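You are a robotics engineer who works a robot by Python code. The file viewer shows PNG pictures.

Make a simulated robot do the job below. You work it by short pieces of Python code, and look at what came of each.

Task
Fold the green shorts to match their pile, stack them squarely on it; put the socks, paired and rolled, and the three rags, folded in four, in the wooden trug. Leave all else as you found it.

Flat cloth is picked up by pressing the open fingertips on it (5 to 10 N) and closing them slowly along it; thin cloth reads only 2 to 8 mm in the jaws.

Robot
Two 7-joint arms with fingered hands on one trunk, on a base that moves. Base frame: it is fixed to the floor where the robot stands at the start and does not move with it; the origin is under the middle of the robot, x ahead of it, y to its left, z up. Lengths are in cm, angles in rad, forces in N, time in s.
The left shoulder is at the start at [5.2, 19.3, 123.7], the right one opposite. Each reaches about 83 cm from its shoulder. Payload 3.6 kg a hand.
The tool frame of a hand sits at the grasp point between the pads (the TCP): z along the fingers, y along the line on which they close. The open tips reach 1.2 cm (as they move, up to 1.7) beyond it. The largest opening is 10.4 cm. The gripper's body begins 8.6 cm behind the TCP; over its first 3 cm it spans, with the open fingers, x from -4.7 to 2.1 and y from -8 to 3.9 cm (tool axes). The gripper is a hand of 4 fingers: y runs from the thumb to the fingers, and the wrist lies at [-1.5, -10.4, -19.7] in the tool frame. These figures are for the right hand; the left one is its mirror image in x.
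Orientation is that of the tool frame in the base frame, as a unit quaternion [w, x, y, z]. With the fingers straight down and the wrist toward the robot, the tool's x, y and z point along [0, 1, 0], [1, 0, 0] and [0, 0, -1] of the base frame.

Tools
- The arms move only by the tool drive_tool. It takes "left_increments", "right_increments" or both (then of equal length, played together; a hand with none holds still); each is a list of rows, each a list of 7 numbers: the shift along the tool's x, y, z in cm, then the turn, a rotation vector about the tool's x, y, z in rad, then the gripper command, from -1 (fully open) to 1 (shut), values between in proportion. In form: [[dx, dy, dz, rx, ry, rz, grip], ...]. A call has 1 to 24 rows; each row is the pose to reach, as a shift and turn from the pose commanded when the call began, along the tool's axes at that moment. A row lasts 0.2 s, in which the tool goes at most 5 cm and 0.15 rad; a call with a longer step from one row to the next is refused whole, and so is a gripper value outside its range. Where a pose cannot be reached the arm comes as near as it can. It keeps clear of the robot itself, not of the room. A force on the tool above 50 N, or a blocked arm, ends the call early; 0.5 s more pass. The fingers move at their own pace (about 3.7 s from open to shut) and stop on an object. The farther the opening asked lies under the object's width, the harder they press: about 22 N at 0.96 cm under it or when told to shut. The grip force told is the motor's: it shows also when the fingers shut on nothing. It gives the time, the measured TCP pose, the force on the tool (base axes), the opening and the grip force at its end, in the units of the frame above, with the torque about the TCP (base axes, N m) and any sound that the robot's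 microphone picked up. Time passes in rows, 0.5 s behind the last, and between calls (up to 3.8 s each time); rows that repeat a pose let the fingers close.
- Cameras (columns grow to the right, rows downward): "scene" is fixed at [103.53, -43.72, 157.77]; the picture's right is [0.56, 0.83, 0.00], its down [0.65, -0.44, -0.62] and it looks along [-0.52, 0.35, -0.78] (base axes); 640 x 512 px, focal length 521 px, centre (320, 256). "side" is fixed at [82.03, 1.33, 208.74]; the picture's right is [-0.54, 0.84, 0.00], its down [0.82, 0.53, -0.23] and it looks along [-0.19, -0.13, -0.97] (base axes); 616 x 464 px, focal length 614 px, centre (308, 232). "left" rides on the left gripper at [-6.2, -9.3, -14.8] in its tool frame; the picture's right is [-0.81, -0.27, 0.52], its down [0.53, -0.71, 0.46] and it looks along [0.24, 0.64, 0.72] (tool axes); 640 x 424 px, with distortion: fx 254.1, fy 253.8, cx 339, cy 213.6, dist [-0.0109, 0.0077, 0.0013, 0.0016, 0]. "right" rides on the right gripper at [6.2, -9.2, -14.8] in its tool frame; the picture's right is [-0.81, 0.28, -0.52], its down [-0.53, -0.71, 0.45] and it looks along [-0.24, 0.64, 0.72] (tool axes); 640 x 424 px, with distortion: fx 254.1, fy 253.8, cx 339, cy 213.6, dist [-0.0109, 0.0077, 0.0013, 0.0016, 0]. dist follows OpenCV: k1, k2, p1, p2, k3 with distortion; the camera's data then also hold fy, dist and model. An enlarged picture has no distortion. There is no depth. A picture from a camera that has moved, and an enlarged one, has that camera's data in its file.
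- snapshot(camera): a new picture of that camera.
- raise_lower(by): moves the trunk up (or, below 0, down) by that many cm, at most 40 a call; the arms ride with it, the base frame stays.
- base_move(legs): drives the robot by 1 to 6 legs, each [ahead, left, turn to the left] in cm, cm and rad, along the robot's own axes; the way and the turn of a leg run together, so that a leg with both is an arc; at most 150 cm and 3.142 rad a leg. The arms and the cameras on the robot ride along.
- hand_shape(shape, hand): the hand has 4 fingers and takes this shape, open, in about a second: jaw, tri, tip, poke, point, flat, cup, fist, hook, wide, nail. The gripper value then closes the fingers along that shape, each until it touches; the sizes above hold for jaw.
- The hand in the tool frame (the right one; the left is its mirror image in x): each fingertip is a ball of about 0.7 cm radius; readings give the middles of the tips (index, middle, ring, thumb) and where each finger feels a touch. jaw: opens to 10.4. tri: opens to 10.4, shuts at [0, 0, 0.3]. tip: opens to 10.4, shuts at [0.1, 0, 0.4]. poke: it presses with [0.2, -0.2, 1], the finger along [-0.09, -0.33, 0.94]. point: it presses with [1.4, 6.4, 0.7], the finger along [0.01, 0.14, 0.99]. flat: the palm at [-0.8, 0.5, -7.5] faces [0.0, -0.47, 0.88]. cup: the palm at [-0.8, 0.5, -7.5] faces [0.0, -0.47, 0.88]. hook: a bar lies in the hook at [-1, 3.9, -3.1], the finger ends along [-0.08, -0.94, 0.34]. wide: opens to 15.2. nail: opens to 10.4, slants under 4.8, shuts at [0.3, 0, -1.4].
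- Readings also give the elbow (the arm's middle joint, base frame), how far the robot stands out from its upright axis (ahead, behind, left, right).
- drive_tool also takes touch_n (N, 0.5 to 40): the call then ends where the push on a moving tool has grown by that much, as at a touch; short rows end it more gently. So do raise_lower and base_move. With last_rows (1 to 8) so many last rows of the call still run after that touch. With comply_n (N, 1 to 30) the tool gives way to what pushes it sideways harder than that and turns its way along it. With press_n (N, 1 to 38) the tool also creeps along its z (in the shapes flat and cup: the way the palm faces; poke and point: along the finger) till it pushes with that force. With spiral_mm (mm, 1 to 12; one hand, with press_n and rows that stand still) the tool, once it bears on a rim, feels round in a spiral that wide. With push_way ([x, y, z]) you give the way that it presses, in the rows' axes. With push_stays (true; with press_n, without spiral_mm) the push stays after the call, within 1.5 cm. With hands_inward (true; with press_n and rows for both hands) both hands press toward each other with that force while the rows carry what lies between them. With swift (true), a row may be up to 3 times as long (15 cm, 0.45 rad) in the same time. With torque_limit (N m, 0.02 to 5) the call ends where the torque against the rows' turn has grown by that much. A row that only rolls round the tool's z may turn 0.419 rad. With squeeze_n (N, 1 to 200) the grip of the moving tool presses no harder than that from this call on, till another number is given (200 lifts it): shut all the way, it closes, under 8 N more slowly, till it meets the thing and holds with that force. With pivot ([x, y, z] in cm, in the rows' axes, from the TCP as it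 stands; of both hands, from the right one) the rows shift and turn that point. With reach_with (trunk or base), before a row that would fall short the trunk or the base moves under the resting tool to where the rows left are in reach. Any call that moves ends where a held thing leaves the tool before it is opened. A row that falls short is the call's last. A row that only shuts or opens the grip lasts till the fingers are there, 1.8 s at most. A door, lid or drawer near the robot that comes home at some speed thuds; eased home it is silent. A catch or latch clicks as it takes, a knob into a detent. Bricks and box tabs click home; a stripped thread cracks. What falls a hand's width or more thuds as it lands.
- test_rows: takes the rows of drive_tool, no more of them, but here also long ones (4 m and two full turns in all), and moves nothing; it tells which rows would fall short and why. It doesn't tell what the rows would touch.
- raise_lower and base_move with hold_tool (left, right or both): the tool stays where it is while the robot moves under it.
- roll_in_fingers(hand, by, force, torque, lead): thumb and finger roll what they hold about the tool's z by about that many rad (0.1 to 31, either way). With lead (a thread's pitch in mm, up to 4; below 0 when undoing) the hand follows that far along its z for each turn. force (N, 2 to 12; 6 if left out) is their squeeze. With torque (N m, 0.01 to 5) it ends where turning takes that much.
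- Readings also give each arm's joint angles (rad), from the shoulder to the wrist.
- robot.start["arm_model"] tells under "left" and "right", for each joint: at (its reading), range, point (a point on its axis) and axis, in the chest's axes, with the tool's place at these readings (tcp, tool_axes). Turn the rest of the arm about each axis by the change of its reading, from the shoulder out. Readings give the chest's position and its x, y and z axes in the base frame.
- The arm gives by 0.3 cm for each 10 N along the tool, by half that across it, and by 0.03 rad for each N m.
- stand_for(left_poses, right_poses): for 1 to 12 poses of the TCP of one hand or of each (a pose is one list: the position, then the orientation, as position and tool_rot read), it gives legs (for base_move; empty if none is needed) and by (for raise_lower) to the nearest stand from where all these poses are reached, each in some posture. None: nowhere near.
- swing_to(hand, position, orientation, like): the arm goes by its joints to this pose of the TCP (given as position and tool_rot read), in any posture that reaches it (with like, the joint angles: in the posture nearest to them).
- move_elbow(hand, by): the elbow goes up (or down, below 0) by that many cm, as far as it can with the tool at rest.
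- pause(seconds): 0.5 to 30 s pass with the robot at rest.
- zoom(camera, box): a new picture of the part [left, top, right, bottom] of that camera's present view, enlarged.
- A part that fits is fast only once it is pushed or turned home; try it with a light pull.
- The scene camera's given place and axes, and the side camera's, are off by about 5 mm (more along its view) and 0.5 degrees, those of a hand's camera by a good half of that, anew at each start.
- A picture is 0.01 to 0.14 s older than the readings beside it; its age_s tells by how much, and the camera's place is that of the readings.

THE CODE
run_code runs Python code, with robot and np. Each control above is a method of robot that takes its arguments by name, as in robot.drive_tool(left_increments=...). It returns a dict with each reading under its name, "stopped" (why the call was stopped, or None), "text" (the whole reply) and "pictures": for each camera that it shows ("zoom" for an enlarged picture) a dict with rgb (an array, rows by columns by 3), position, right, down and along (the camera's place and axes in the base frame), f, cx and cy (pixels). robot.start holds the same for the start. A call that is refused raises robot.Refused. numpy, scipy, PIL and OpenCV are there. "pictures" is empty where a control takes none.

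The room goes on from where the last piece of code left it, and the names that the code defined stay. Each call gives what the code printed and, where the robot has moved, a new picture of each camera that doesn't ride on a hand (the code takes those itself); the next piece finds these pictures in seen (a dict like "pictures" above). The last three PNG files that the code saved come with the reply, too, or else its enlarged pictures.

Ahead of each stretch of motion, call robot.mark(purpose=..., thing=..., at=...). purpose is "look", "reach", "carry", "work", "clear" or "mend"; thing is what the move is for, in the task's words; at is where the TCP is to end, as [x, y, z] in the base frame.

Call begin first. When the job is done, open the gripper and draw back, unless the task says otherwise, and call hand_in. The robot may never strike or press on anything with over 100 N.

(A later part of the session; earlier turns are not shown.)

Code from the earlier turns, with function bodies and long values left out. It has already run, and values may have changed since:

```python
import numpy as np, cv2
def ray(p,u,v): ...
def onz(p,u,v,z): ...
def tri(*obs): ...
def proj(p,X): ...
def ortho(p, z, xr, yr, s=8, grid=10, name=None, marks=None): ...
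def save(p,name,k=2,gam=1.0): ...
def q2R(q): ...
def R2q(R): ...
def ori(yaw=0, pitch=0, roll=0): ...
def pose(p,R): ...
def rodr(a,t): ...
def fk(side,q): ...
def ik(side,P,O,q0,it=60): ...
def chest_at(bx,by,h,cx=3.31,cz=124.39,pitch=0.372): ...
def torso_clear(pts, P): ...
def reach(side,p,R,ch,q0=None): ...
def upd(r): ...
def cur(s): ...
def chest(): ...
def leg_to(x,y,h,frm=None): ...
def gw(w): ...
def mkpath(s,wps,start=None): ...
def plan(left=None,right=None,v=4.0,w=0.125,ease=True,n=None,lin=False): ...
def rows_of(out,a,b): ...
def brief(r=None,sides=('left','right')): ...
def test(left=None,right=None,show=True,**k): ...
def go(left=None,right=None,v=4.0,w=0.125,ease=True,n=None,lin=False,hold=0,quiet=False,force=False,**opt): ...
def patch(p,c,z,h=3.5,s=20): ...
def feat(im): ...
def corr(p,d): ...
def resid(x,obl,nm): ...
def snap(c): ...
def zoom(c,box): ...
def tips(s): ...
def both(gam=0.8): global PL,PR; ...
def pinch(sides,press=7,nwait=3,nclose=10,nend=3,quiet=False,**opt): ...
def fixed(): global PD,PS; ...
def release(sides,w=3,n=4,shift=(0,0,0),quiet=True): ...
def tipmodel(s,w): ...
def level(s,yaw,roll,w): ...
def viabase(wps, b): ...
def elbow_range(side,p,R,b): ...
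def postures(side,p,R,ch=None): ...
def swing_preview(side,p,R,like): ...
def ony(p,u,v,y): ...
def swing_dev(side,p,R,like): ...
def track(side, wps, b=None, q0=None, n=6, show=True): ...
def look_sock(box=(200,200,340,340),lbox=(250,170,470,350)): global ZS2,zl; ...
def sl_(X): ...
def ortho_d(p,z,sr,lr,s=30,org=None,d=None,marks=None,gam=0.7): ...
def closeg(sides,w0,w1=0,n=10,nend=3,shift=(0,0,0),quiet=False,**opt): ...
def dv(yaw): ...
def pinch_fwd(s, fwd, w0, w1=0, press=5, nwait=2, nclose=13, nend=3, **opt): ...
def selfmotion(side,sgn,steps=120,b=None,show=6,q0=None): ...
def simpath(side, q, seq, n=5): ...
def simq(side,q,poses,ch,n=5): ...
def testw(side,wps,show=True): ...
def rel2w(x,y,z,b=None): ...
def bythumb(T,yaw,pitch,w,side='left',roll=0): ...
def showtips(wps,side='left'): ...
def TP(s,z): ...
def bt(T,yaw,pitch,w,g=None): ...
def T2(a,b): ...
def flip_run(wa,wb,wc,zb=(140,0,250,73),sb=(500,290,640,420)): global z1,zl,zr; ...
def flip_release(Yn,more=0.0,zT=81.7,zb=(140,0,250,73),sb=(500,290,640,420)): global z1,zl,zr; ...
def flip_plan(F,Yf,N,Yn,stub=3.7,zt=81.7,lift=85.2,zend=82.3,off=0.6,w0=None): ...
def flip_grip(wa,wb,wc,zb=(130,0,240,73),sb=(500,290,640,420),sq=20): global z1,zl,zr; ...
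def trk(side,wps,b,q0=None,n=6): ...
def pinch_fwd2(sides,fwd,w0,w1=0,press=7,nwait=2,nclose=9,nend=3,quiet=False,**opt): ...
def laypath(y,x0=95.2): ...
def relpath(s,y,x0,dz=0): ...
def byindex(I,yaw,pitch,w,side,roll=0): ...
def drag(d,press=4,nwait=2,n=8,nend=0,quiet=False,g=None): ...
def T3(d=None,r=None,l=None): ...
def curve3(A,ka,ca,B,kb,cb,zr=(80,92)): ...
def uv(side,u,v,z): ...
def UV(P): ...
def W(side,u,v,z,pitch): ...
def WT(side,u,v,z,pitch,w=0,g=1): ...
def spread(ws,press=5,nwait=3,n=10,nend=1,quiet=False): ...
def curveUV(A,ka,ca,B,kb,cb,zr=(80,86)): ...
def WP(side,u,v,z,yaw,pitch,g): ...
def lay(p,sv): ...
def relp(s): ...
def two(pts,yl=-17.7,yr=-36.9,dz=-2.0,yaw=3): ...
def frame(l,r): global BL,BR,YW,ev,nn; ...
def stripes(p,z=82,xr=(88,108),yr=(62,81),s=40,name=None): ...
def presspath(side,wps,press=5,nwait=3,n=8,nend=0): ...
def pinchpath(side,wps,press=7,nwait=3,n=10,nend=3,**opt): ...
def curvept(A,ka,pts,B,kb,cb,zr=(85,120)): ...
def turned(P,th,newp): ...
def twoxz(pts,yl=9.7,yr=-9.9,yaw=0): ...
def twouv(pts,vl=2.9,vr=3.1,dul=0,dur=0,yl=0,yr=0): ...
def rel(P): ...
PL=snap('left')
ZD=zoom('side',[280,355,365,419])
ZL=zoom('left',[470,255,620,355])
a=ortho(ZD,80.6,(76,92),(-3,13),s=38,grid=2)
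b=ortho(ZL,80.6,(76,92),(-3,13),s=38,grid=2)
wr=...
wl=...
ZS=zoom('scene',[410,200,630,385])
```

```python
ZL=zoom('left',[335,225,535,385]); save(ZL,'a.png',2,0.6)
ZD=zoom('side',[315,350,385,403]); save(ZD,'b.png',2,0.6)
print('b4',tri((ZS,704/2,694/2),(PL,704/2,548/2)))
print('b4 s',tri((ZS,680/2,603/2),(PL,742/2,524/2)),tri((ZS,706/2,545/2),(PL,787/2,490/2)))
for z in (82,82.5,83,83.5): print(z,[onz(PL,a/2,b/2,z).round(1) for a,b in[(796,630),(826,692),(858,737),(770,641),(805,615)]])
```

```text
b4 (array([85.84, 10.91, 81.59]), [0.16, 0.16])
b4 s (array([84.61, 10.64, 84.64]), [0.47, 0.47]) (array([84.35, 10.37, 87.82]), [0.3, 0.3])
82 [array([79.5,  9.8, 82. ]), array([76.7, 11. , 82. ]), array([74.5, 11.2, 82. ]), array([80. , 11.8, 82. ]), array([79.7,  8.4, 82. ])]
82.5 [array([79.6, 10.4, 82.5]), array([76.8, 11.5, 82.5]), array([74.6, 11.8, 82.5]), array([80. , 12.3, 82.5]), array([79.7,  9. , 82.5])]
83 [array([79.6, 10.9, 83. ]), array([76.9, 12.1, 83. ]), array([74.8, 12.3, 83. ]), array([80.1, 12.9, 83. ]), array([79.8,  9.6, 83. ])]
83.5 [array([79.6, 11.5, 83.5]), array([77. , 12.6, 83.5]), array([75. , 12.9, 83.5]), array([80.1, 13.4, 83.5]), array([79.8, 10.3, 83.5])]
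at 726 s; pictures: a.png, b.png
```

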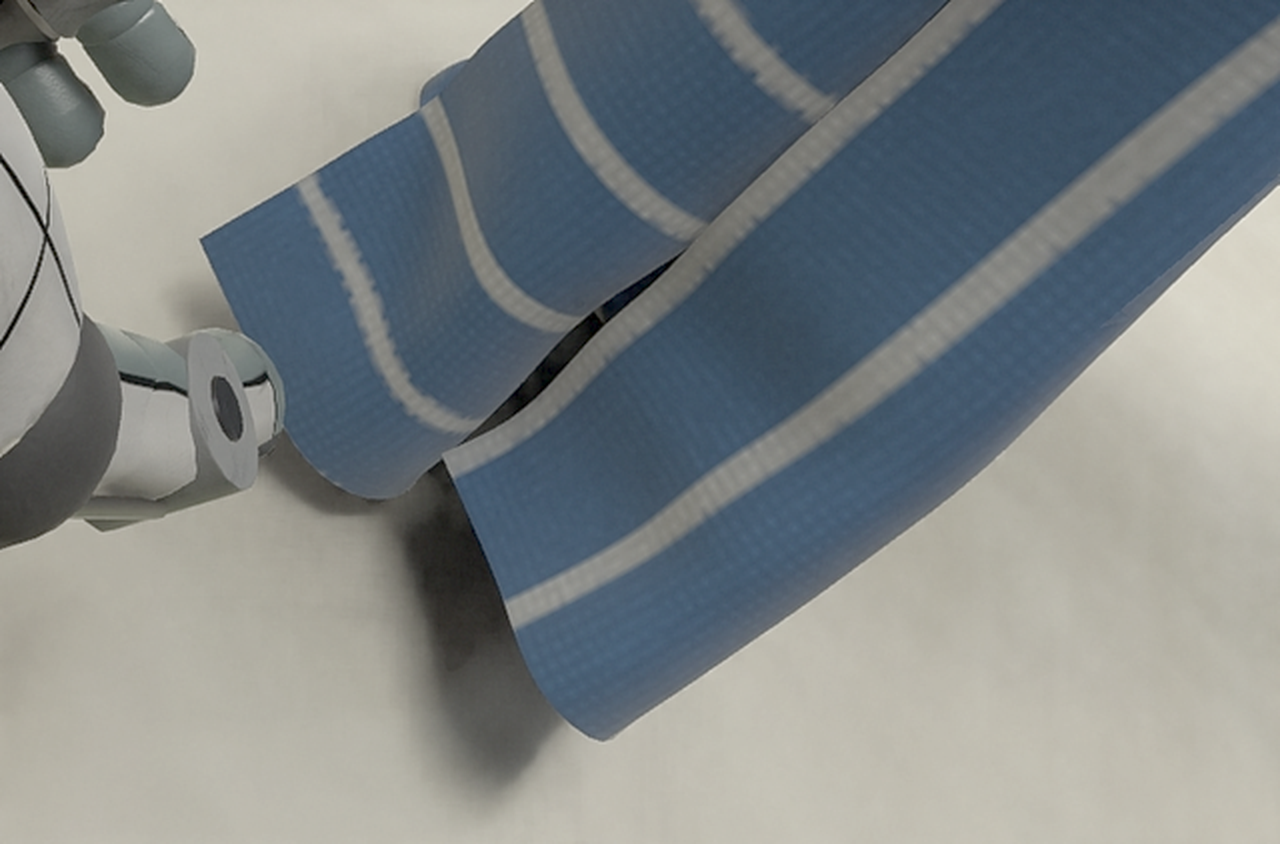

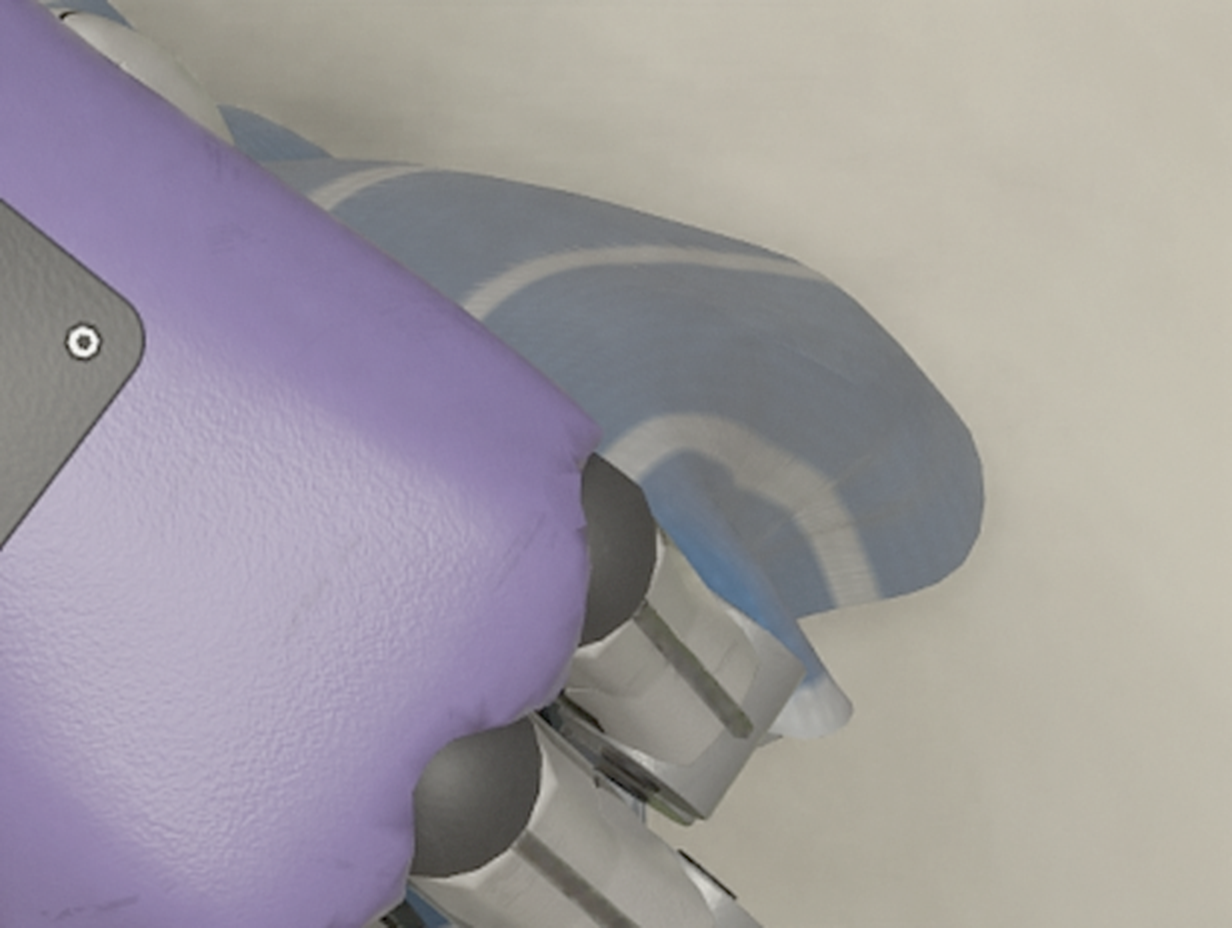

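```python
wr=[(np.array([78.3,9,105.9]),ori(85,25),1),(np.array([74.5,11.5,105.7]),ori(85,25),1),(np.array([70.5,14,105.7]),ori(85,25),1)]
wl=[(np.array([83,20,88.4]),ori(-30,0,-61),gw(3.6)),(np.array([79.5,22,88.2]),ori(-36,0,-60),gw(3.6)),(np.array([76,23,88]),ori(-42,0,-58),gw(3.6))]
track('right',wr); track('left',wl+[(np.array([68,17,84]),ori(-50,0,-68))])
robot.mark(purpose='mend',thing='blue rag',at=[70.5,14,105.7])
go(wl,wr,v=1.6)
both(); fixed()
ZS=zoom('scene',[400,180,620,365]); save(ZS,'c.png',2,0.7)
```

```text
[ 78.   9. 106.] err 0.0 [ 1.22  0.36 -0.71  1.74  1.57 -1.25 -0.65] elb [ 58. -25. 106.] marg 0.76
[ 74.  12. 106.] err 0.0 [ 1.17  0.36 -0.75  1.89  1.48 -1.2  -0.52] elb [ 57. -25. 105.] marg 0.62
[ 70.  14. 106.] err 0.0 [ 1.14  0.35 -0.8   2.04  1.37 -1.18 -0.37] elb [ 56. -24. 104.] marg 0.47
[83. 20. 88.] err 0.0 [ 0.91  0.87 -0.79  1.21  2.33 -1.02 -0.44] elb [ 56.  46. 106.] marg 0.54
[80. 22. 88.] err 0.0 [ 0.86  0.93 -0.79  1.25  2.34 -1.11 -0.5 ] elb [ 55.  48. 107.] marg 0.52
[76 23 88] err 0.0 [ 0.82  0.99 -0.79  1.34  2.34 -1.15 -0.55] elb [ 54.  49. 108.] marg 0.53
[68 17 84] err 0.0 [ 0.71  0.88 -0.85  1.37  2.36 -1.17 -0.62] elb [ 52.  47. 104.] marg 0.5
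>> left joints allow a turn about the tool's z of: [0.873, -2.967]
>> right joints allow a turn about the tool's z of: [1.571, -2.967]
>> stops so far: 1
left [75.98 23.03 88.05] z [-0.57 -0.63 -0.53] y [ 0.75 -0.67 -0.01] F [-0.5, -0.1, -0.1] w 3.62 ff 0.2 elb [53.8, 49.4, 108.2]
right [ 70.51  13.91 105.65] z [ 0.03  0.42 -0.91] y [0.07 0.9  0.42] F [0.2, -0.6, -0.7] w 0.56 ff 14.6 elb [56.5, -24.3, 104.0]
t 728.7 base [32.72, 7.56, -0.131] chest [36.11, 6.87, 124.63] pitch 0.367 [-46.6, 7.0]
at 730 s; pictures: scene, side, a.png, b.png, c.png
```

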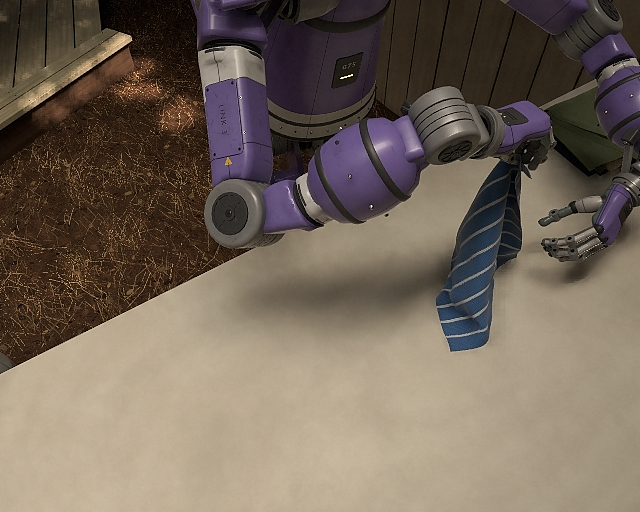

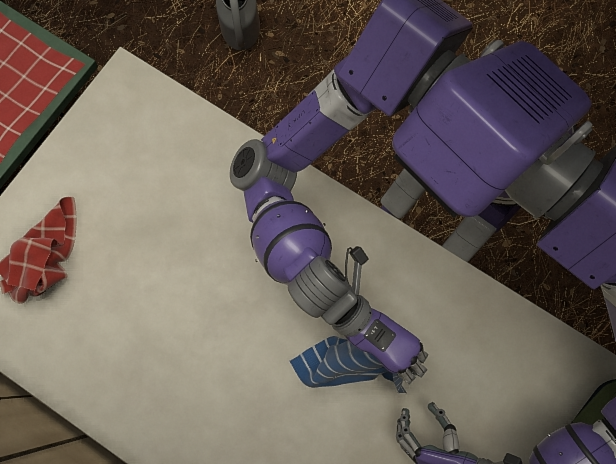

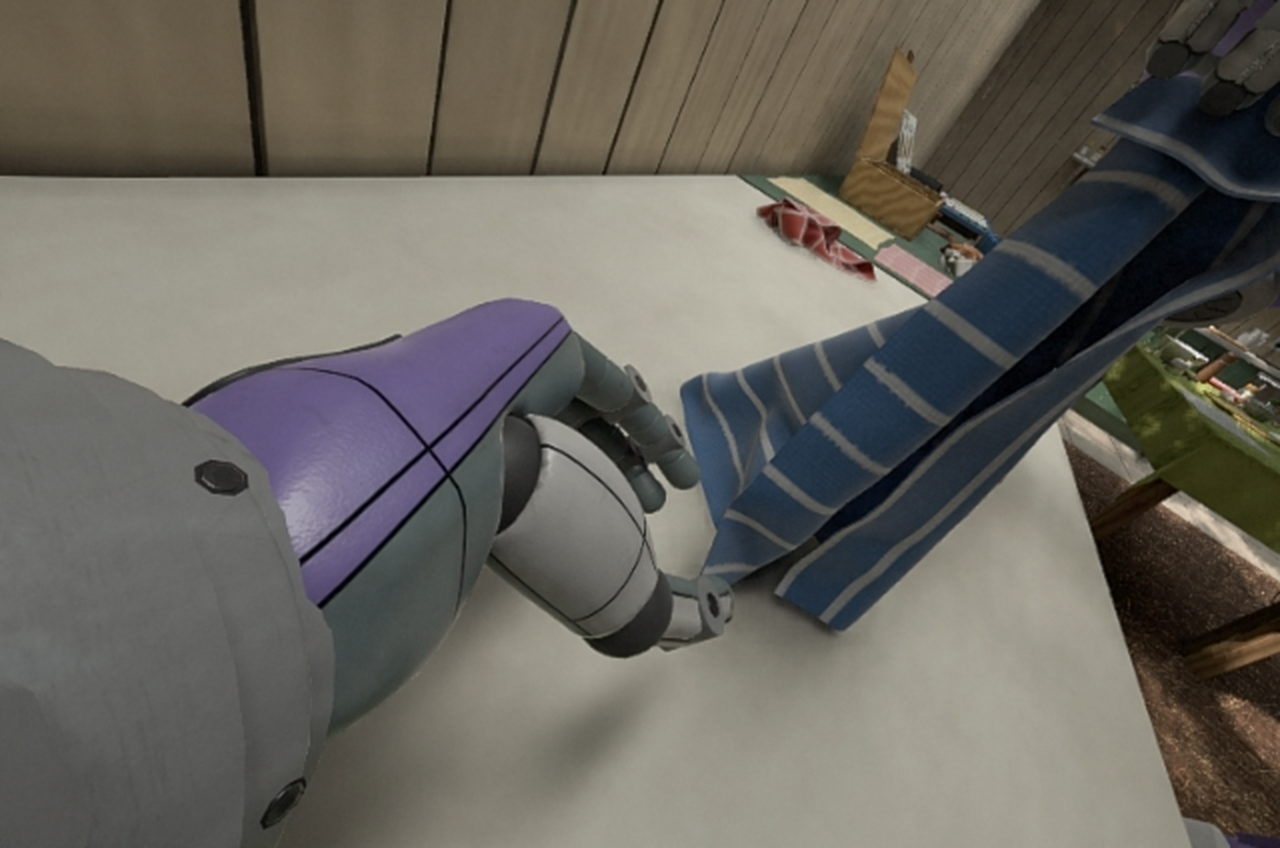

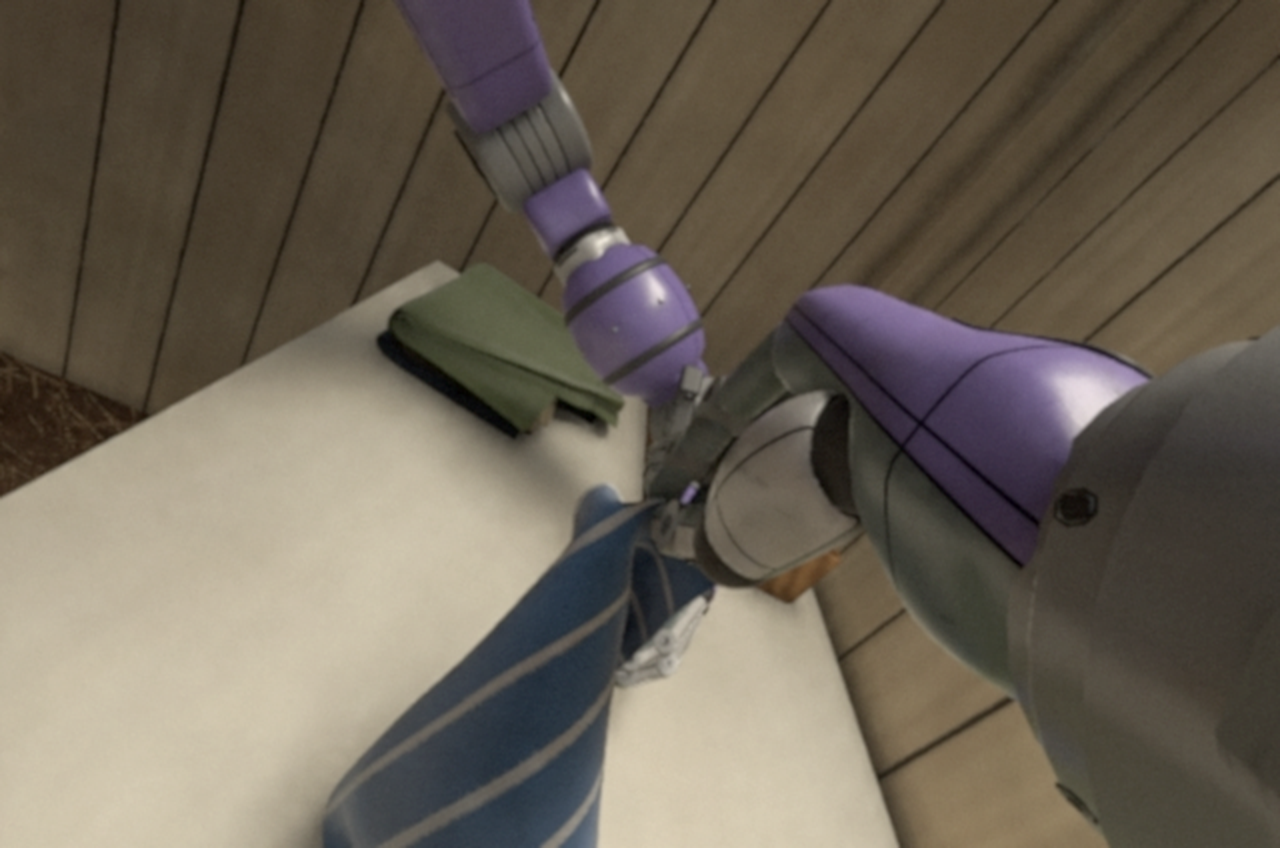

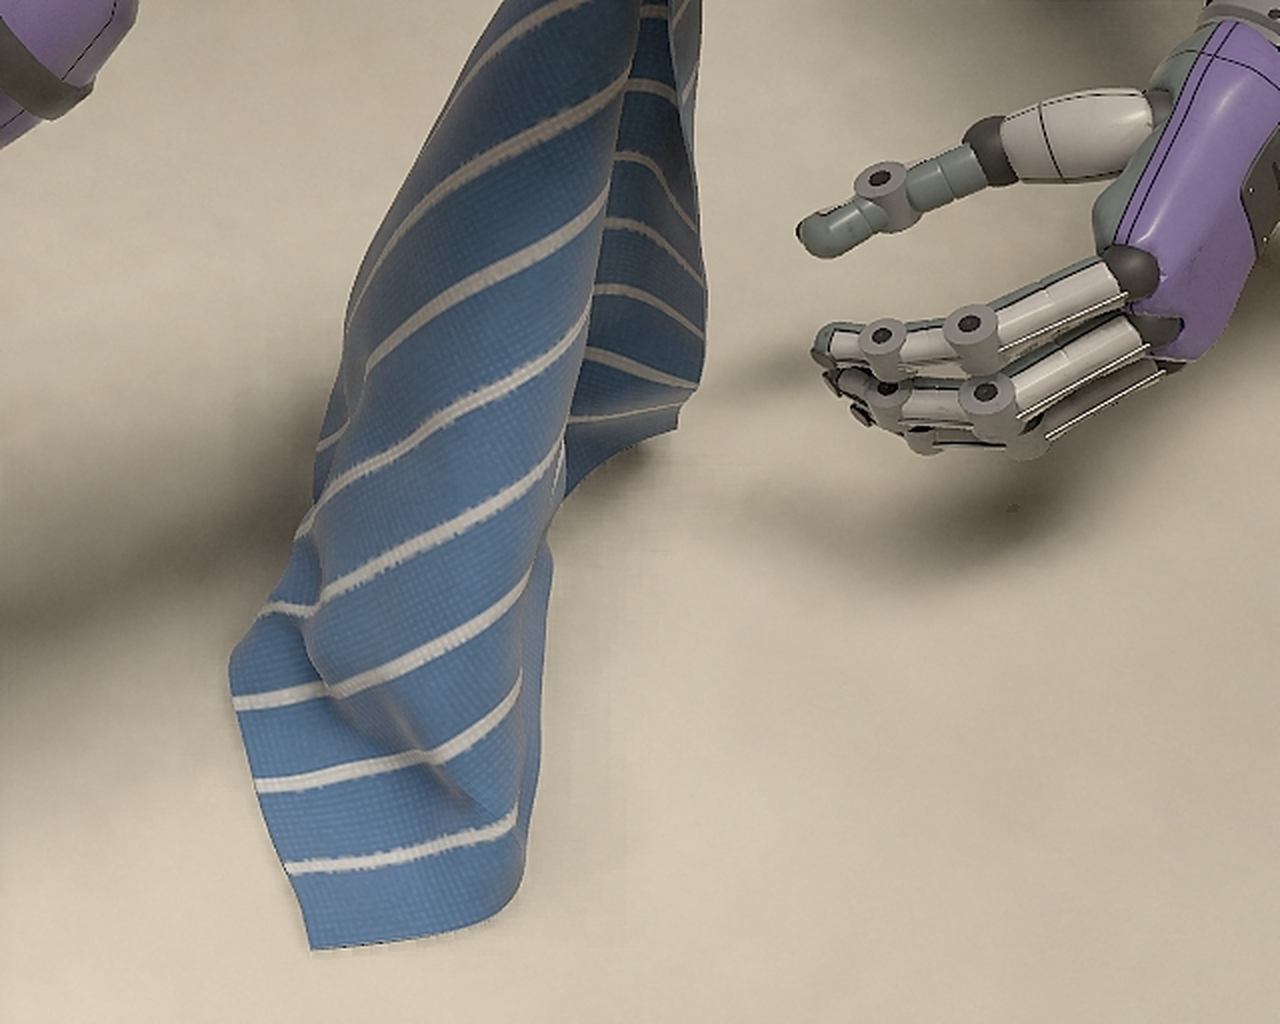

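```python
ZL=zoom('left',[335,205,495,325]); save(ZL,'a.png',2,0.55)
ZD=zoom('side',[365,350,435,403]); save(ZD,'b.png',2,0.6)
ZR=zoom('right',[130,230,380,424]); save(ZR,'c.png',2,0.6)
print('b4 s',tri((ZS,684/2,403/2),(PL,701/2,572/2)),tri((ZS,699/2,386/2),(PL,724/2,514/2)),tri((ZS,705/2,338/2),(PL,766/2,468/2)))
for z in (80.5,81,81.5,82): print(z,[onz(PL,a/2,b/2,z).round(1) for a,b in[(775,594),(822,620),(840,632),(737,584),(810,540)]])
```

```text
b4 s (array([74.43, 19.58, 83.06]), [0.02, 0.02]) (array([75.23, 18.32, 85.63]), [0.02, 0.02]) (array([75.06, 17.49, 88.47]), [0.02, 0.02])
80.5 [array([70.3, 15.1, 80.5]), array([67.4, 14.3, 80.5]), array([66.3, 14.2, 80.5]), array([72.4, 16.3, 80.5]), array([69.9,  9.3, 80.5])]
81 [array([70.5, 15.6, 81. ]), array([67.6, 14.9, 81. ]), array([66.5, 14.7, 81. ]), array([72.5, 16.8, 81. ]), array([70. ,  9.9, 81. ])]
81.5 [array([70.6, 16.1, 81.5]), array([67.8, 15.4, 81.5]), array([66.7, 15.2, 81.5]), array([72.5, 17.2, 81.5]), array([70.1, 10.6, 81.5])]
82 [array([70.7, 16.6, 82. ]), array([68. , 15.9, 82. ]), array([67. , 15.8, 82. ]), array([72.6, 17.7, 82. ]), array([70.3, 11.2, 82. ])]
at 731 s; pictures: a.png, b.png, c.png
```

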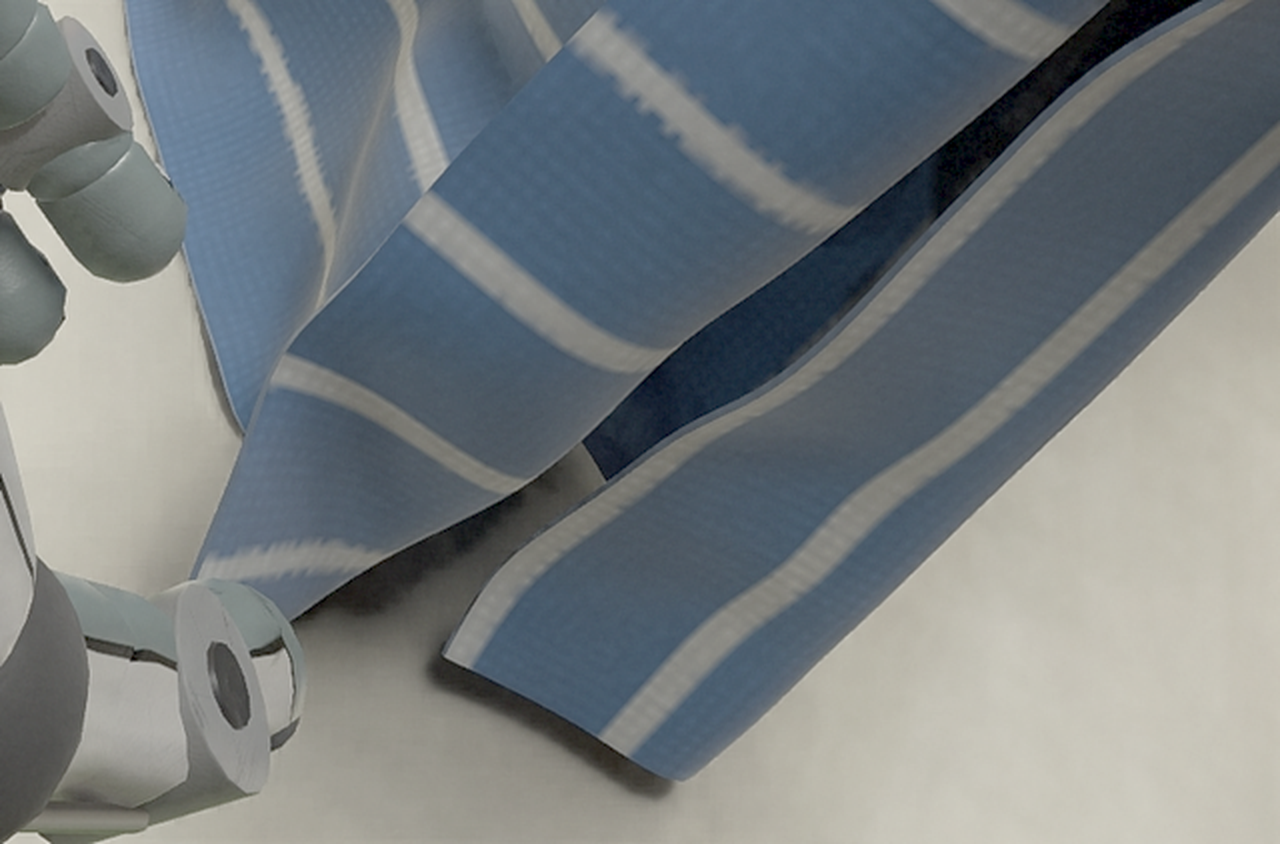

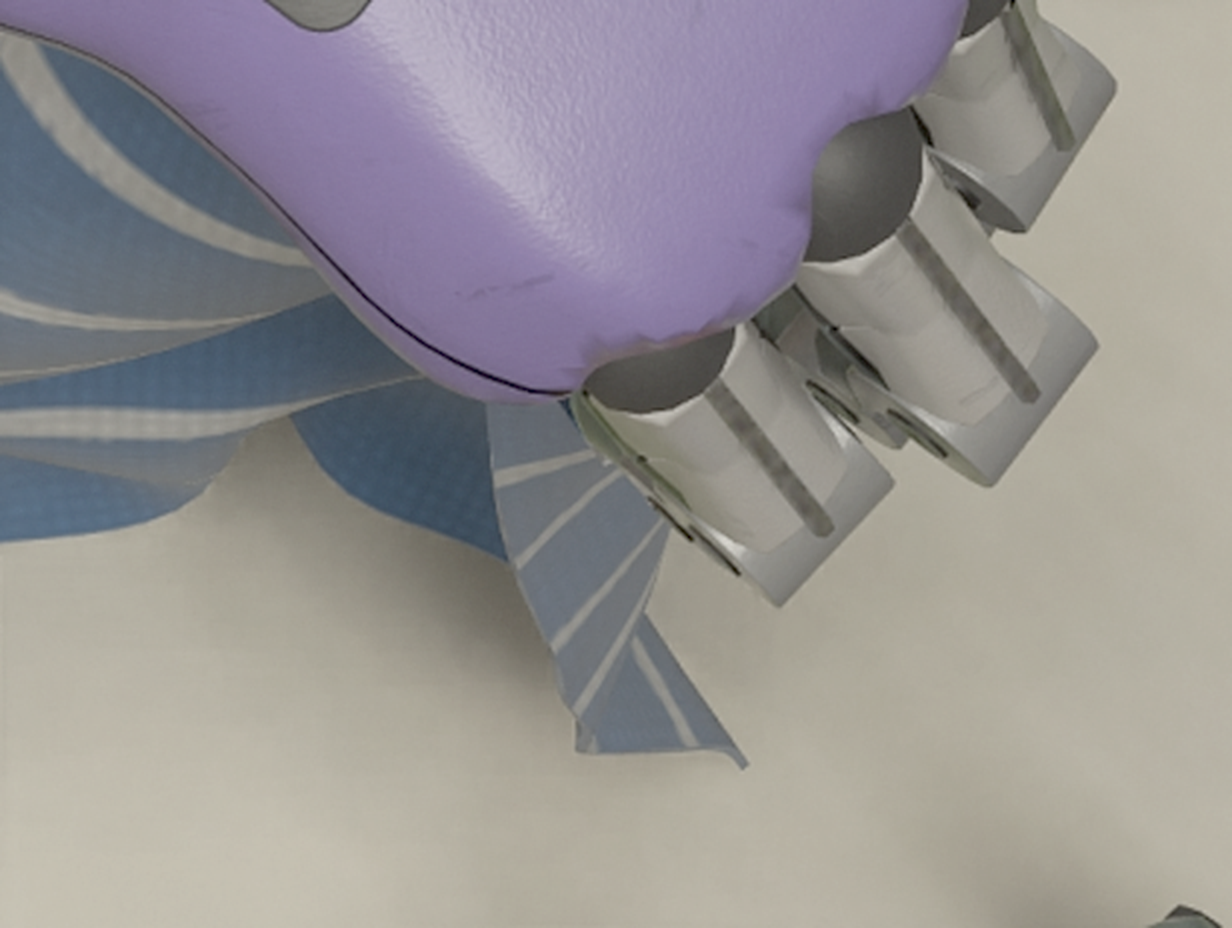

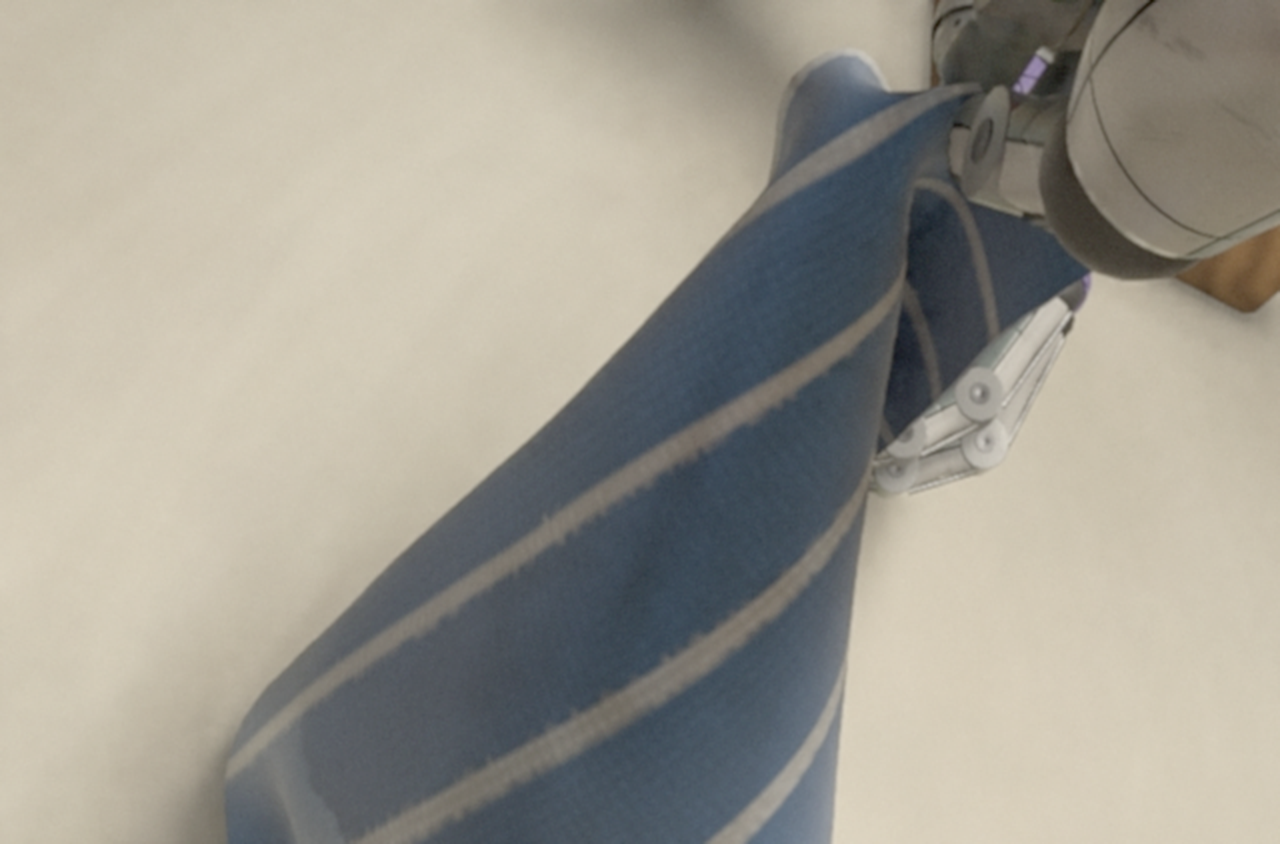

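```python
ZL1=ZL; PL1=PL
RL=ori(-20,0,-71)
T=np.array([68.6,14.9,83.9])
pre=T-RL.apply([0,0,8.7]); print(pre)
robot.mark(purpose='reach',thing='blue rag',at=T.round(1).tolist())
go(left=[(pre,RL,gw(3.2))],v=2.0)
print(tips('left'))
PL=snap('left'); save(PL,'b.png',2,0.6)
ZL=zoom('left',[320,195,480,330]); save(ZL,'a.png',2,0.55)
```

```text
[71.41346167 22.62992241 86.73244294]
>> left joints allow a turn about the tool's z of: [1.396, -3.316]
>> stops so far: 1
left [71.44 22.67 86.72] z [-0.33 -0.89 -0.32] y [ 0.94 -0.34 -0.  ] F [-0.5, -0.1, -0.2] w 3.31 ff 0.1 elb [44.6, 51.5, 106.7]
t 733.0 base [32.72, 7.56, -0.131] chest [36.1, 6.88, 124.66] pitch 0.366 [-46.6, 7.0]
[[73.54 21.36 87.2 ]
 [73.59 21.82 85.57]
 [74.04 22.7  84.09]
 [69.08 23.22 86.56]]
at 733 s; pictures: scene, side, b.png, a.png
```

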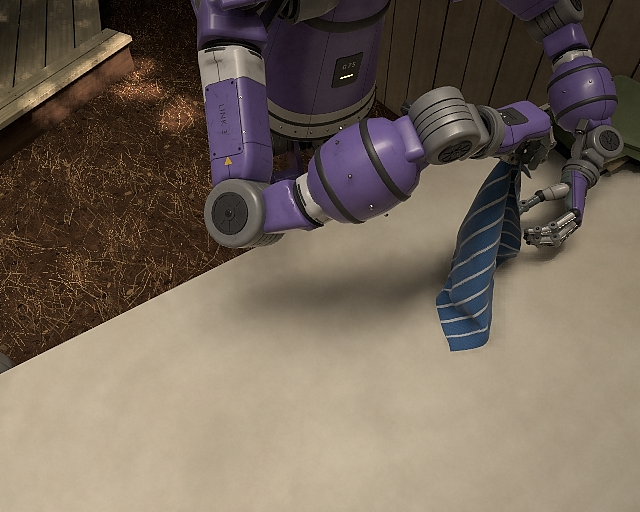

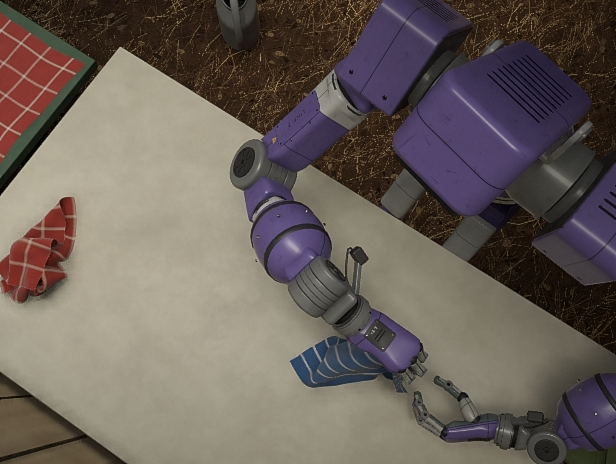

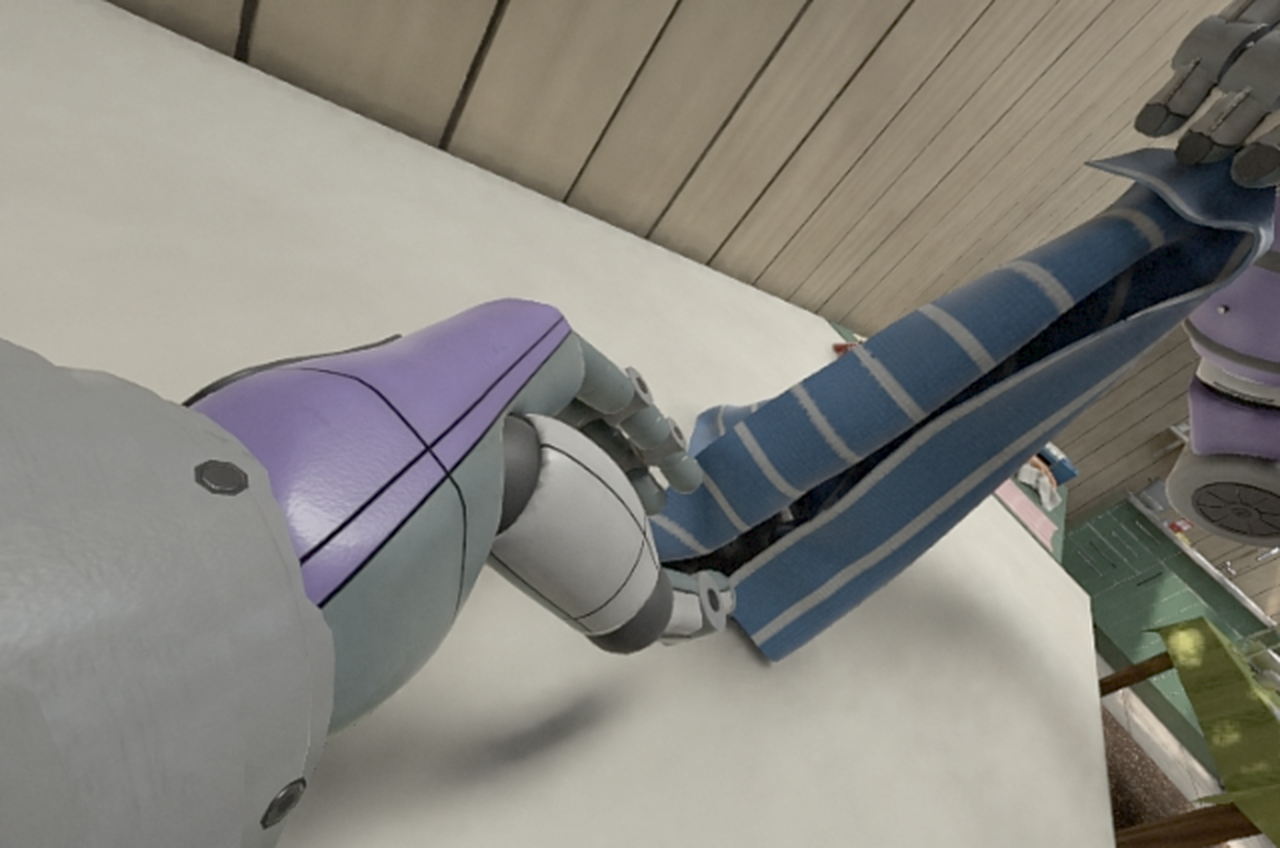

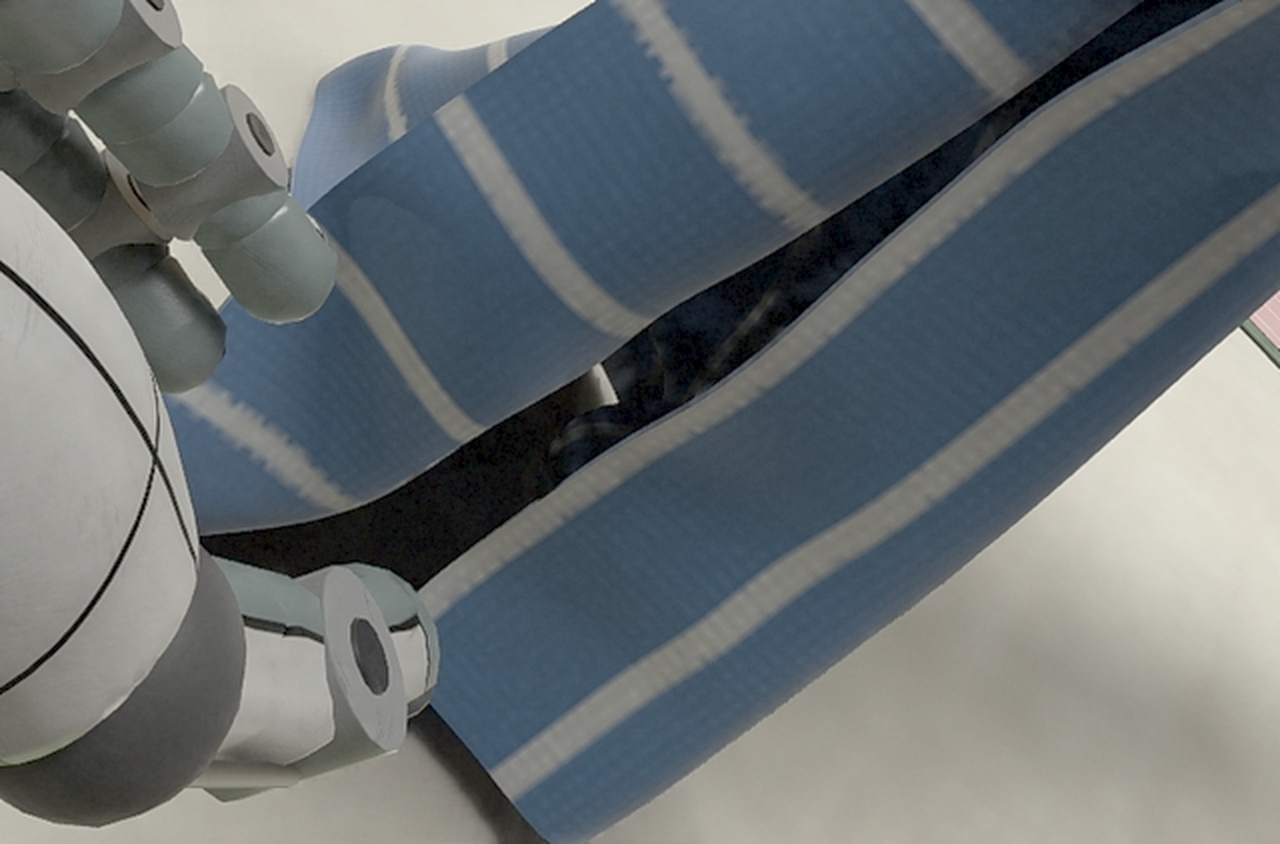

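```python
print('s1end',tri((ZL,503/2,787/2),(ZL1,615/2,746/2)))
hem1=[(444,655),(465,615),(490,578),(520,550),(560,518),(610,482),(680,432),(740,398),(790,366),(850,305),(930,222),(1010,135),(1080,75),(1190,5)]
print('hem'); H=curvept(ZL,2,[(420,590),(480,540),(545,494),(600,450),(690,398),(760,348),(840,280),(920,207),(1000,138)],ZL1,2,hem1,(80,100))
s11=[(615,746),(680,668),(740,612),(800,565),(860,505),(940,448),(1000,395),(1100,300),(1280,130)]
print('s1'); S=curvept(ZL,2,[(560,738),(620,688),(700,640),(780,575),(860,528),(950,455)],ZL1,2,s11,(80,100))
print('wing', tri((ZL,345/2,503/2),(ZL1,375/2,555/2)),tri((ZL,470/2,435/2),(ZL1,512/2,485/2)),tri((ZL,635/2,326/2),(ZL1,655/2,358/2)))
```

```text
s1end (array([67.22, 14.1 , 80.34]), [0.09, 0.09])
hem
[70.44 14.26 81.28] 0.2
[70.44 14.34 82.89] 0.2
[70.34 14.49 84.48] 0.4
[70.29 14.86 85.91] 0.7
[70.04 15.04 87.7 ] 0.5
[69.97 15.09 89.04] 0.2
[70.03 15.01 90.54] 0.3
[70.12 15.04 92.03] 0.2
[70.16 15.12 93.4 ] 0.6
s1
[67.3  13.58 81.57] 0.2
[67.4  13.58 83.06] 0.2
[67.31 13.33 84.61] 0.1
[67.42 13.35 86.38] 0.3
[67.32 13.27 87.84] 0.3
[67.43 13.37 89.63] 0.3
wing (array([72.16, 15.55, 81.72]), [0.12, 0.12]) (array([71.55, 15.98, 84.76]), [0.06, 0.06]) (array([71.3 , 15.73, 87.84]), [0.16, 0.16])
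at 733 s; pictures: none, as the robot has not moved
```

```python
robot.mark(purpose='mend',thing='blue rag',at=[69.3,18,106.4])
go(left=[(np.array([71.5,24,87.3]),ori(-22,0,-67),gw(3.2)),(np.array([71.5,25.5,87.8]),ori(-24,0,-63),gw(3.2))],
   right=[(np.array([70.1,15.3,106.4]),ori(84,25),1),(np.array([69.3,18,106.4]),ori(80,25),1)],v=1.0)
PL=snap('left'); save(PL,'b.png',2,0.6)
ZL=zoom('left',[320,215,480,350]); save(ZL,'a.png',2,0.55)
ZD=zoom('side',[375,355,455,415]); save(ZD,'c.png',2,0.6)
```

```text
>> left joints allow a turn about the tool's z of: [1.396, -3.491]
>> right joints allow a turn about the tool's z of: [1.396, -3.316]
>> stops so far: 1
left [71.48 25.43 87.81] z [-0.37 -0.81 -0.45] y [ 0.91 -0.41 -0.  ] F [-0.5, 0.2, -0.4] w 3.31 ff 0.1 elb [44.5, 52.8, 108.6]
right [ 69.29  18.05 106.42] z [ 0.08  0.42 -0.91] y [0.16 0.89 0.42] F [0.2, -0.4, -0.7] w 0.56 ff 13.7 elb [57.5, -21.4, 103.5]
t 734.6 base [32.72, 7.56, -0.131] chest [36.13, 6.87, 124.59] pitch 0.368 [-46.6, 7.0]
at 736 s; pictures: scene, side, b.png, a.png, c.png
```

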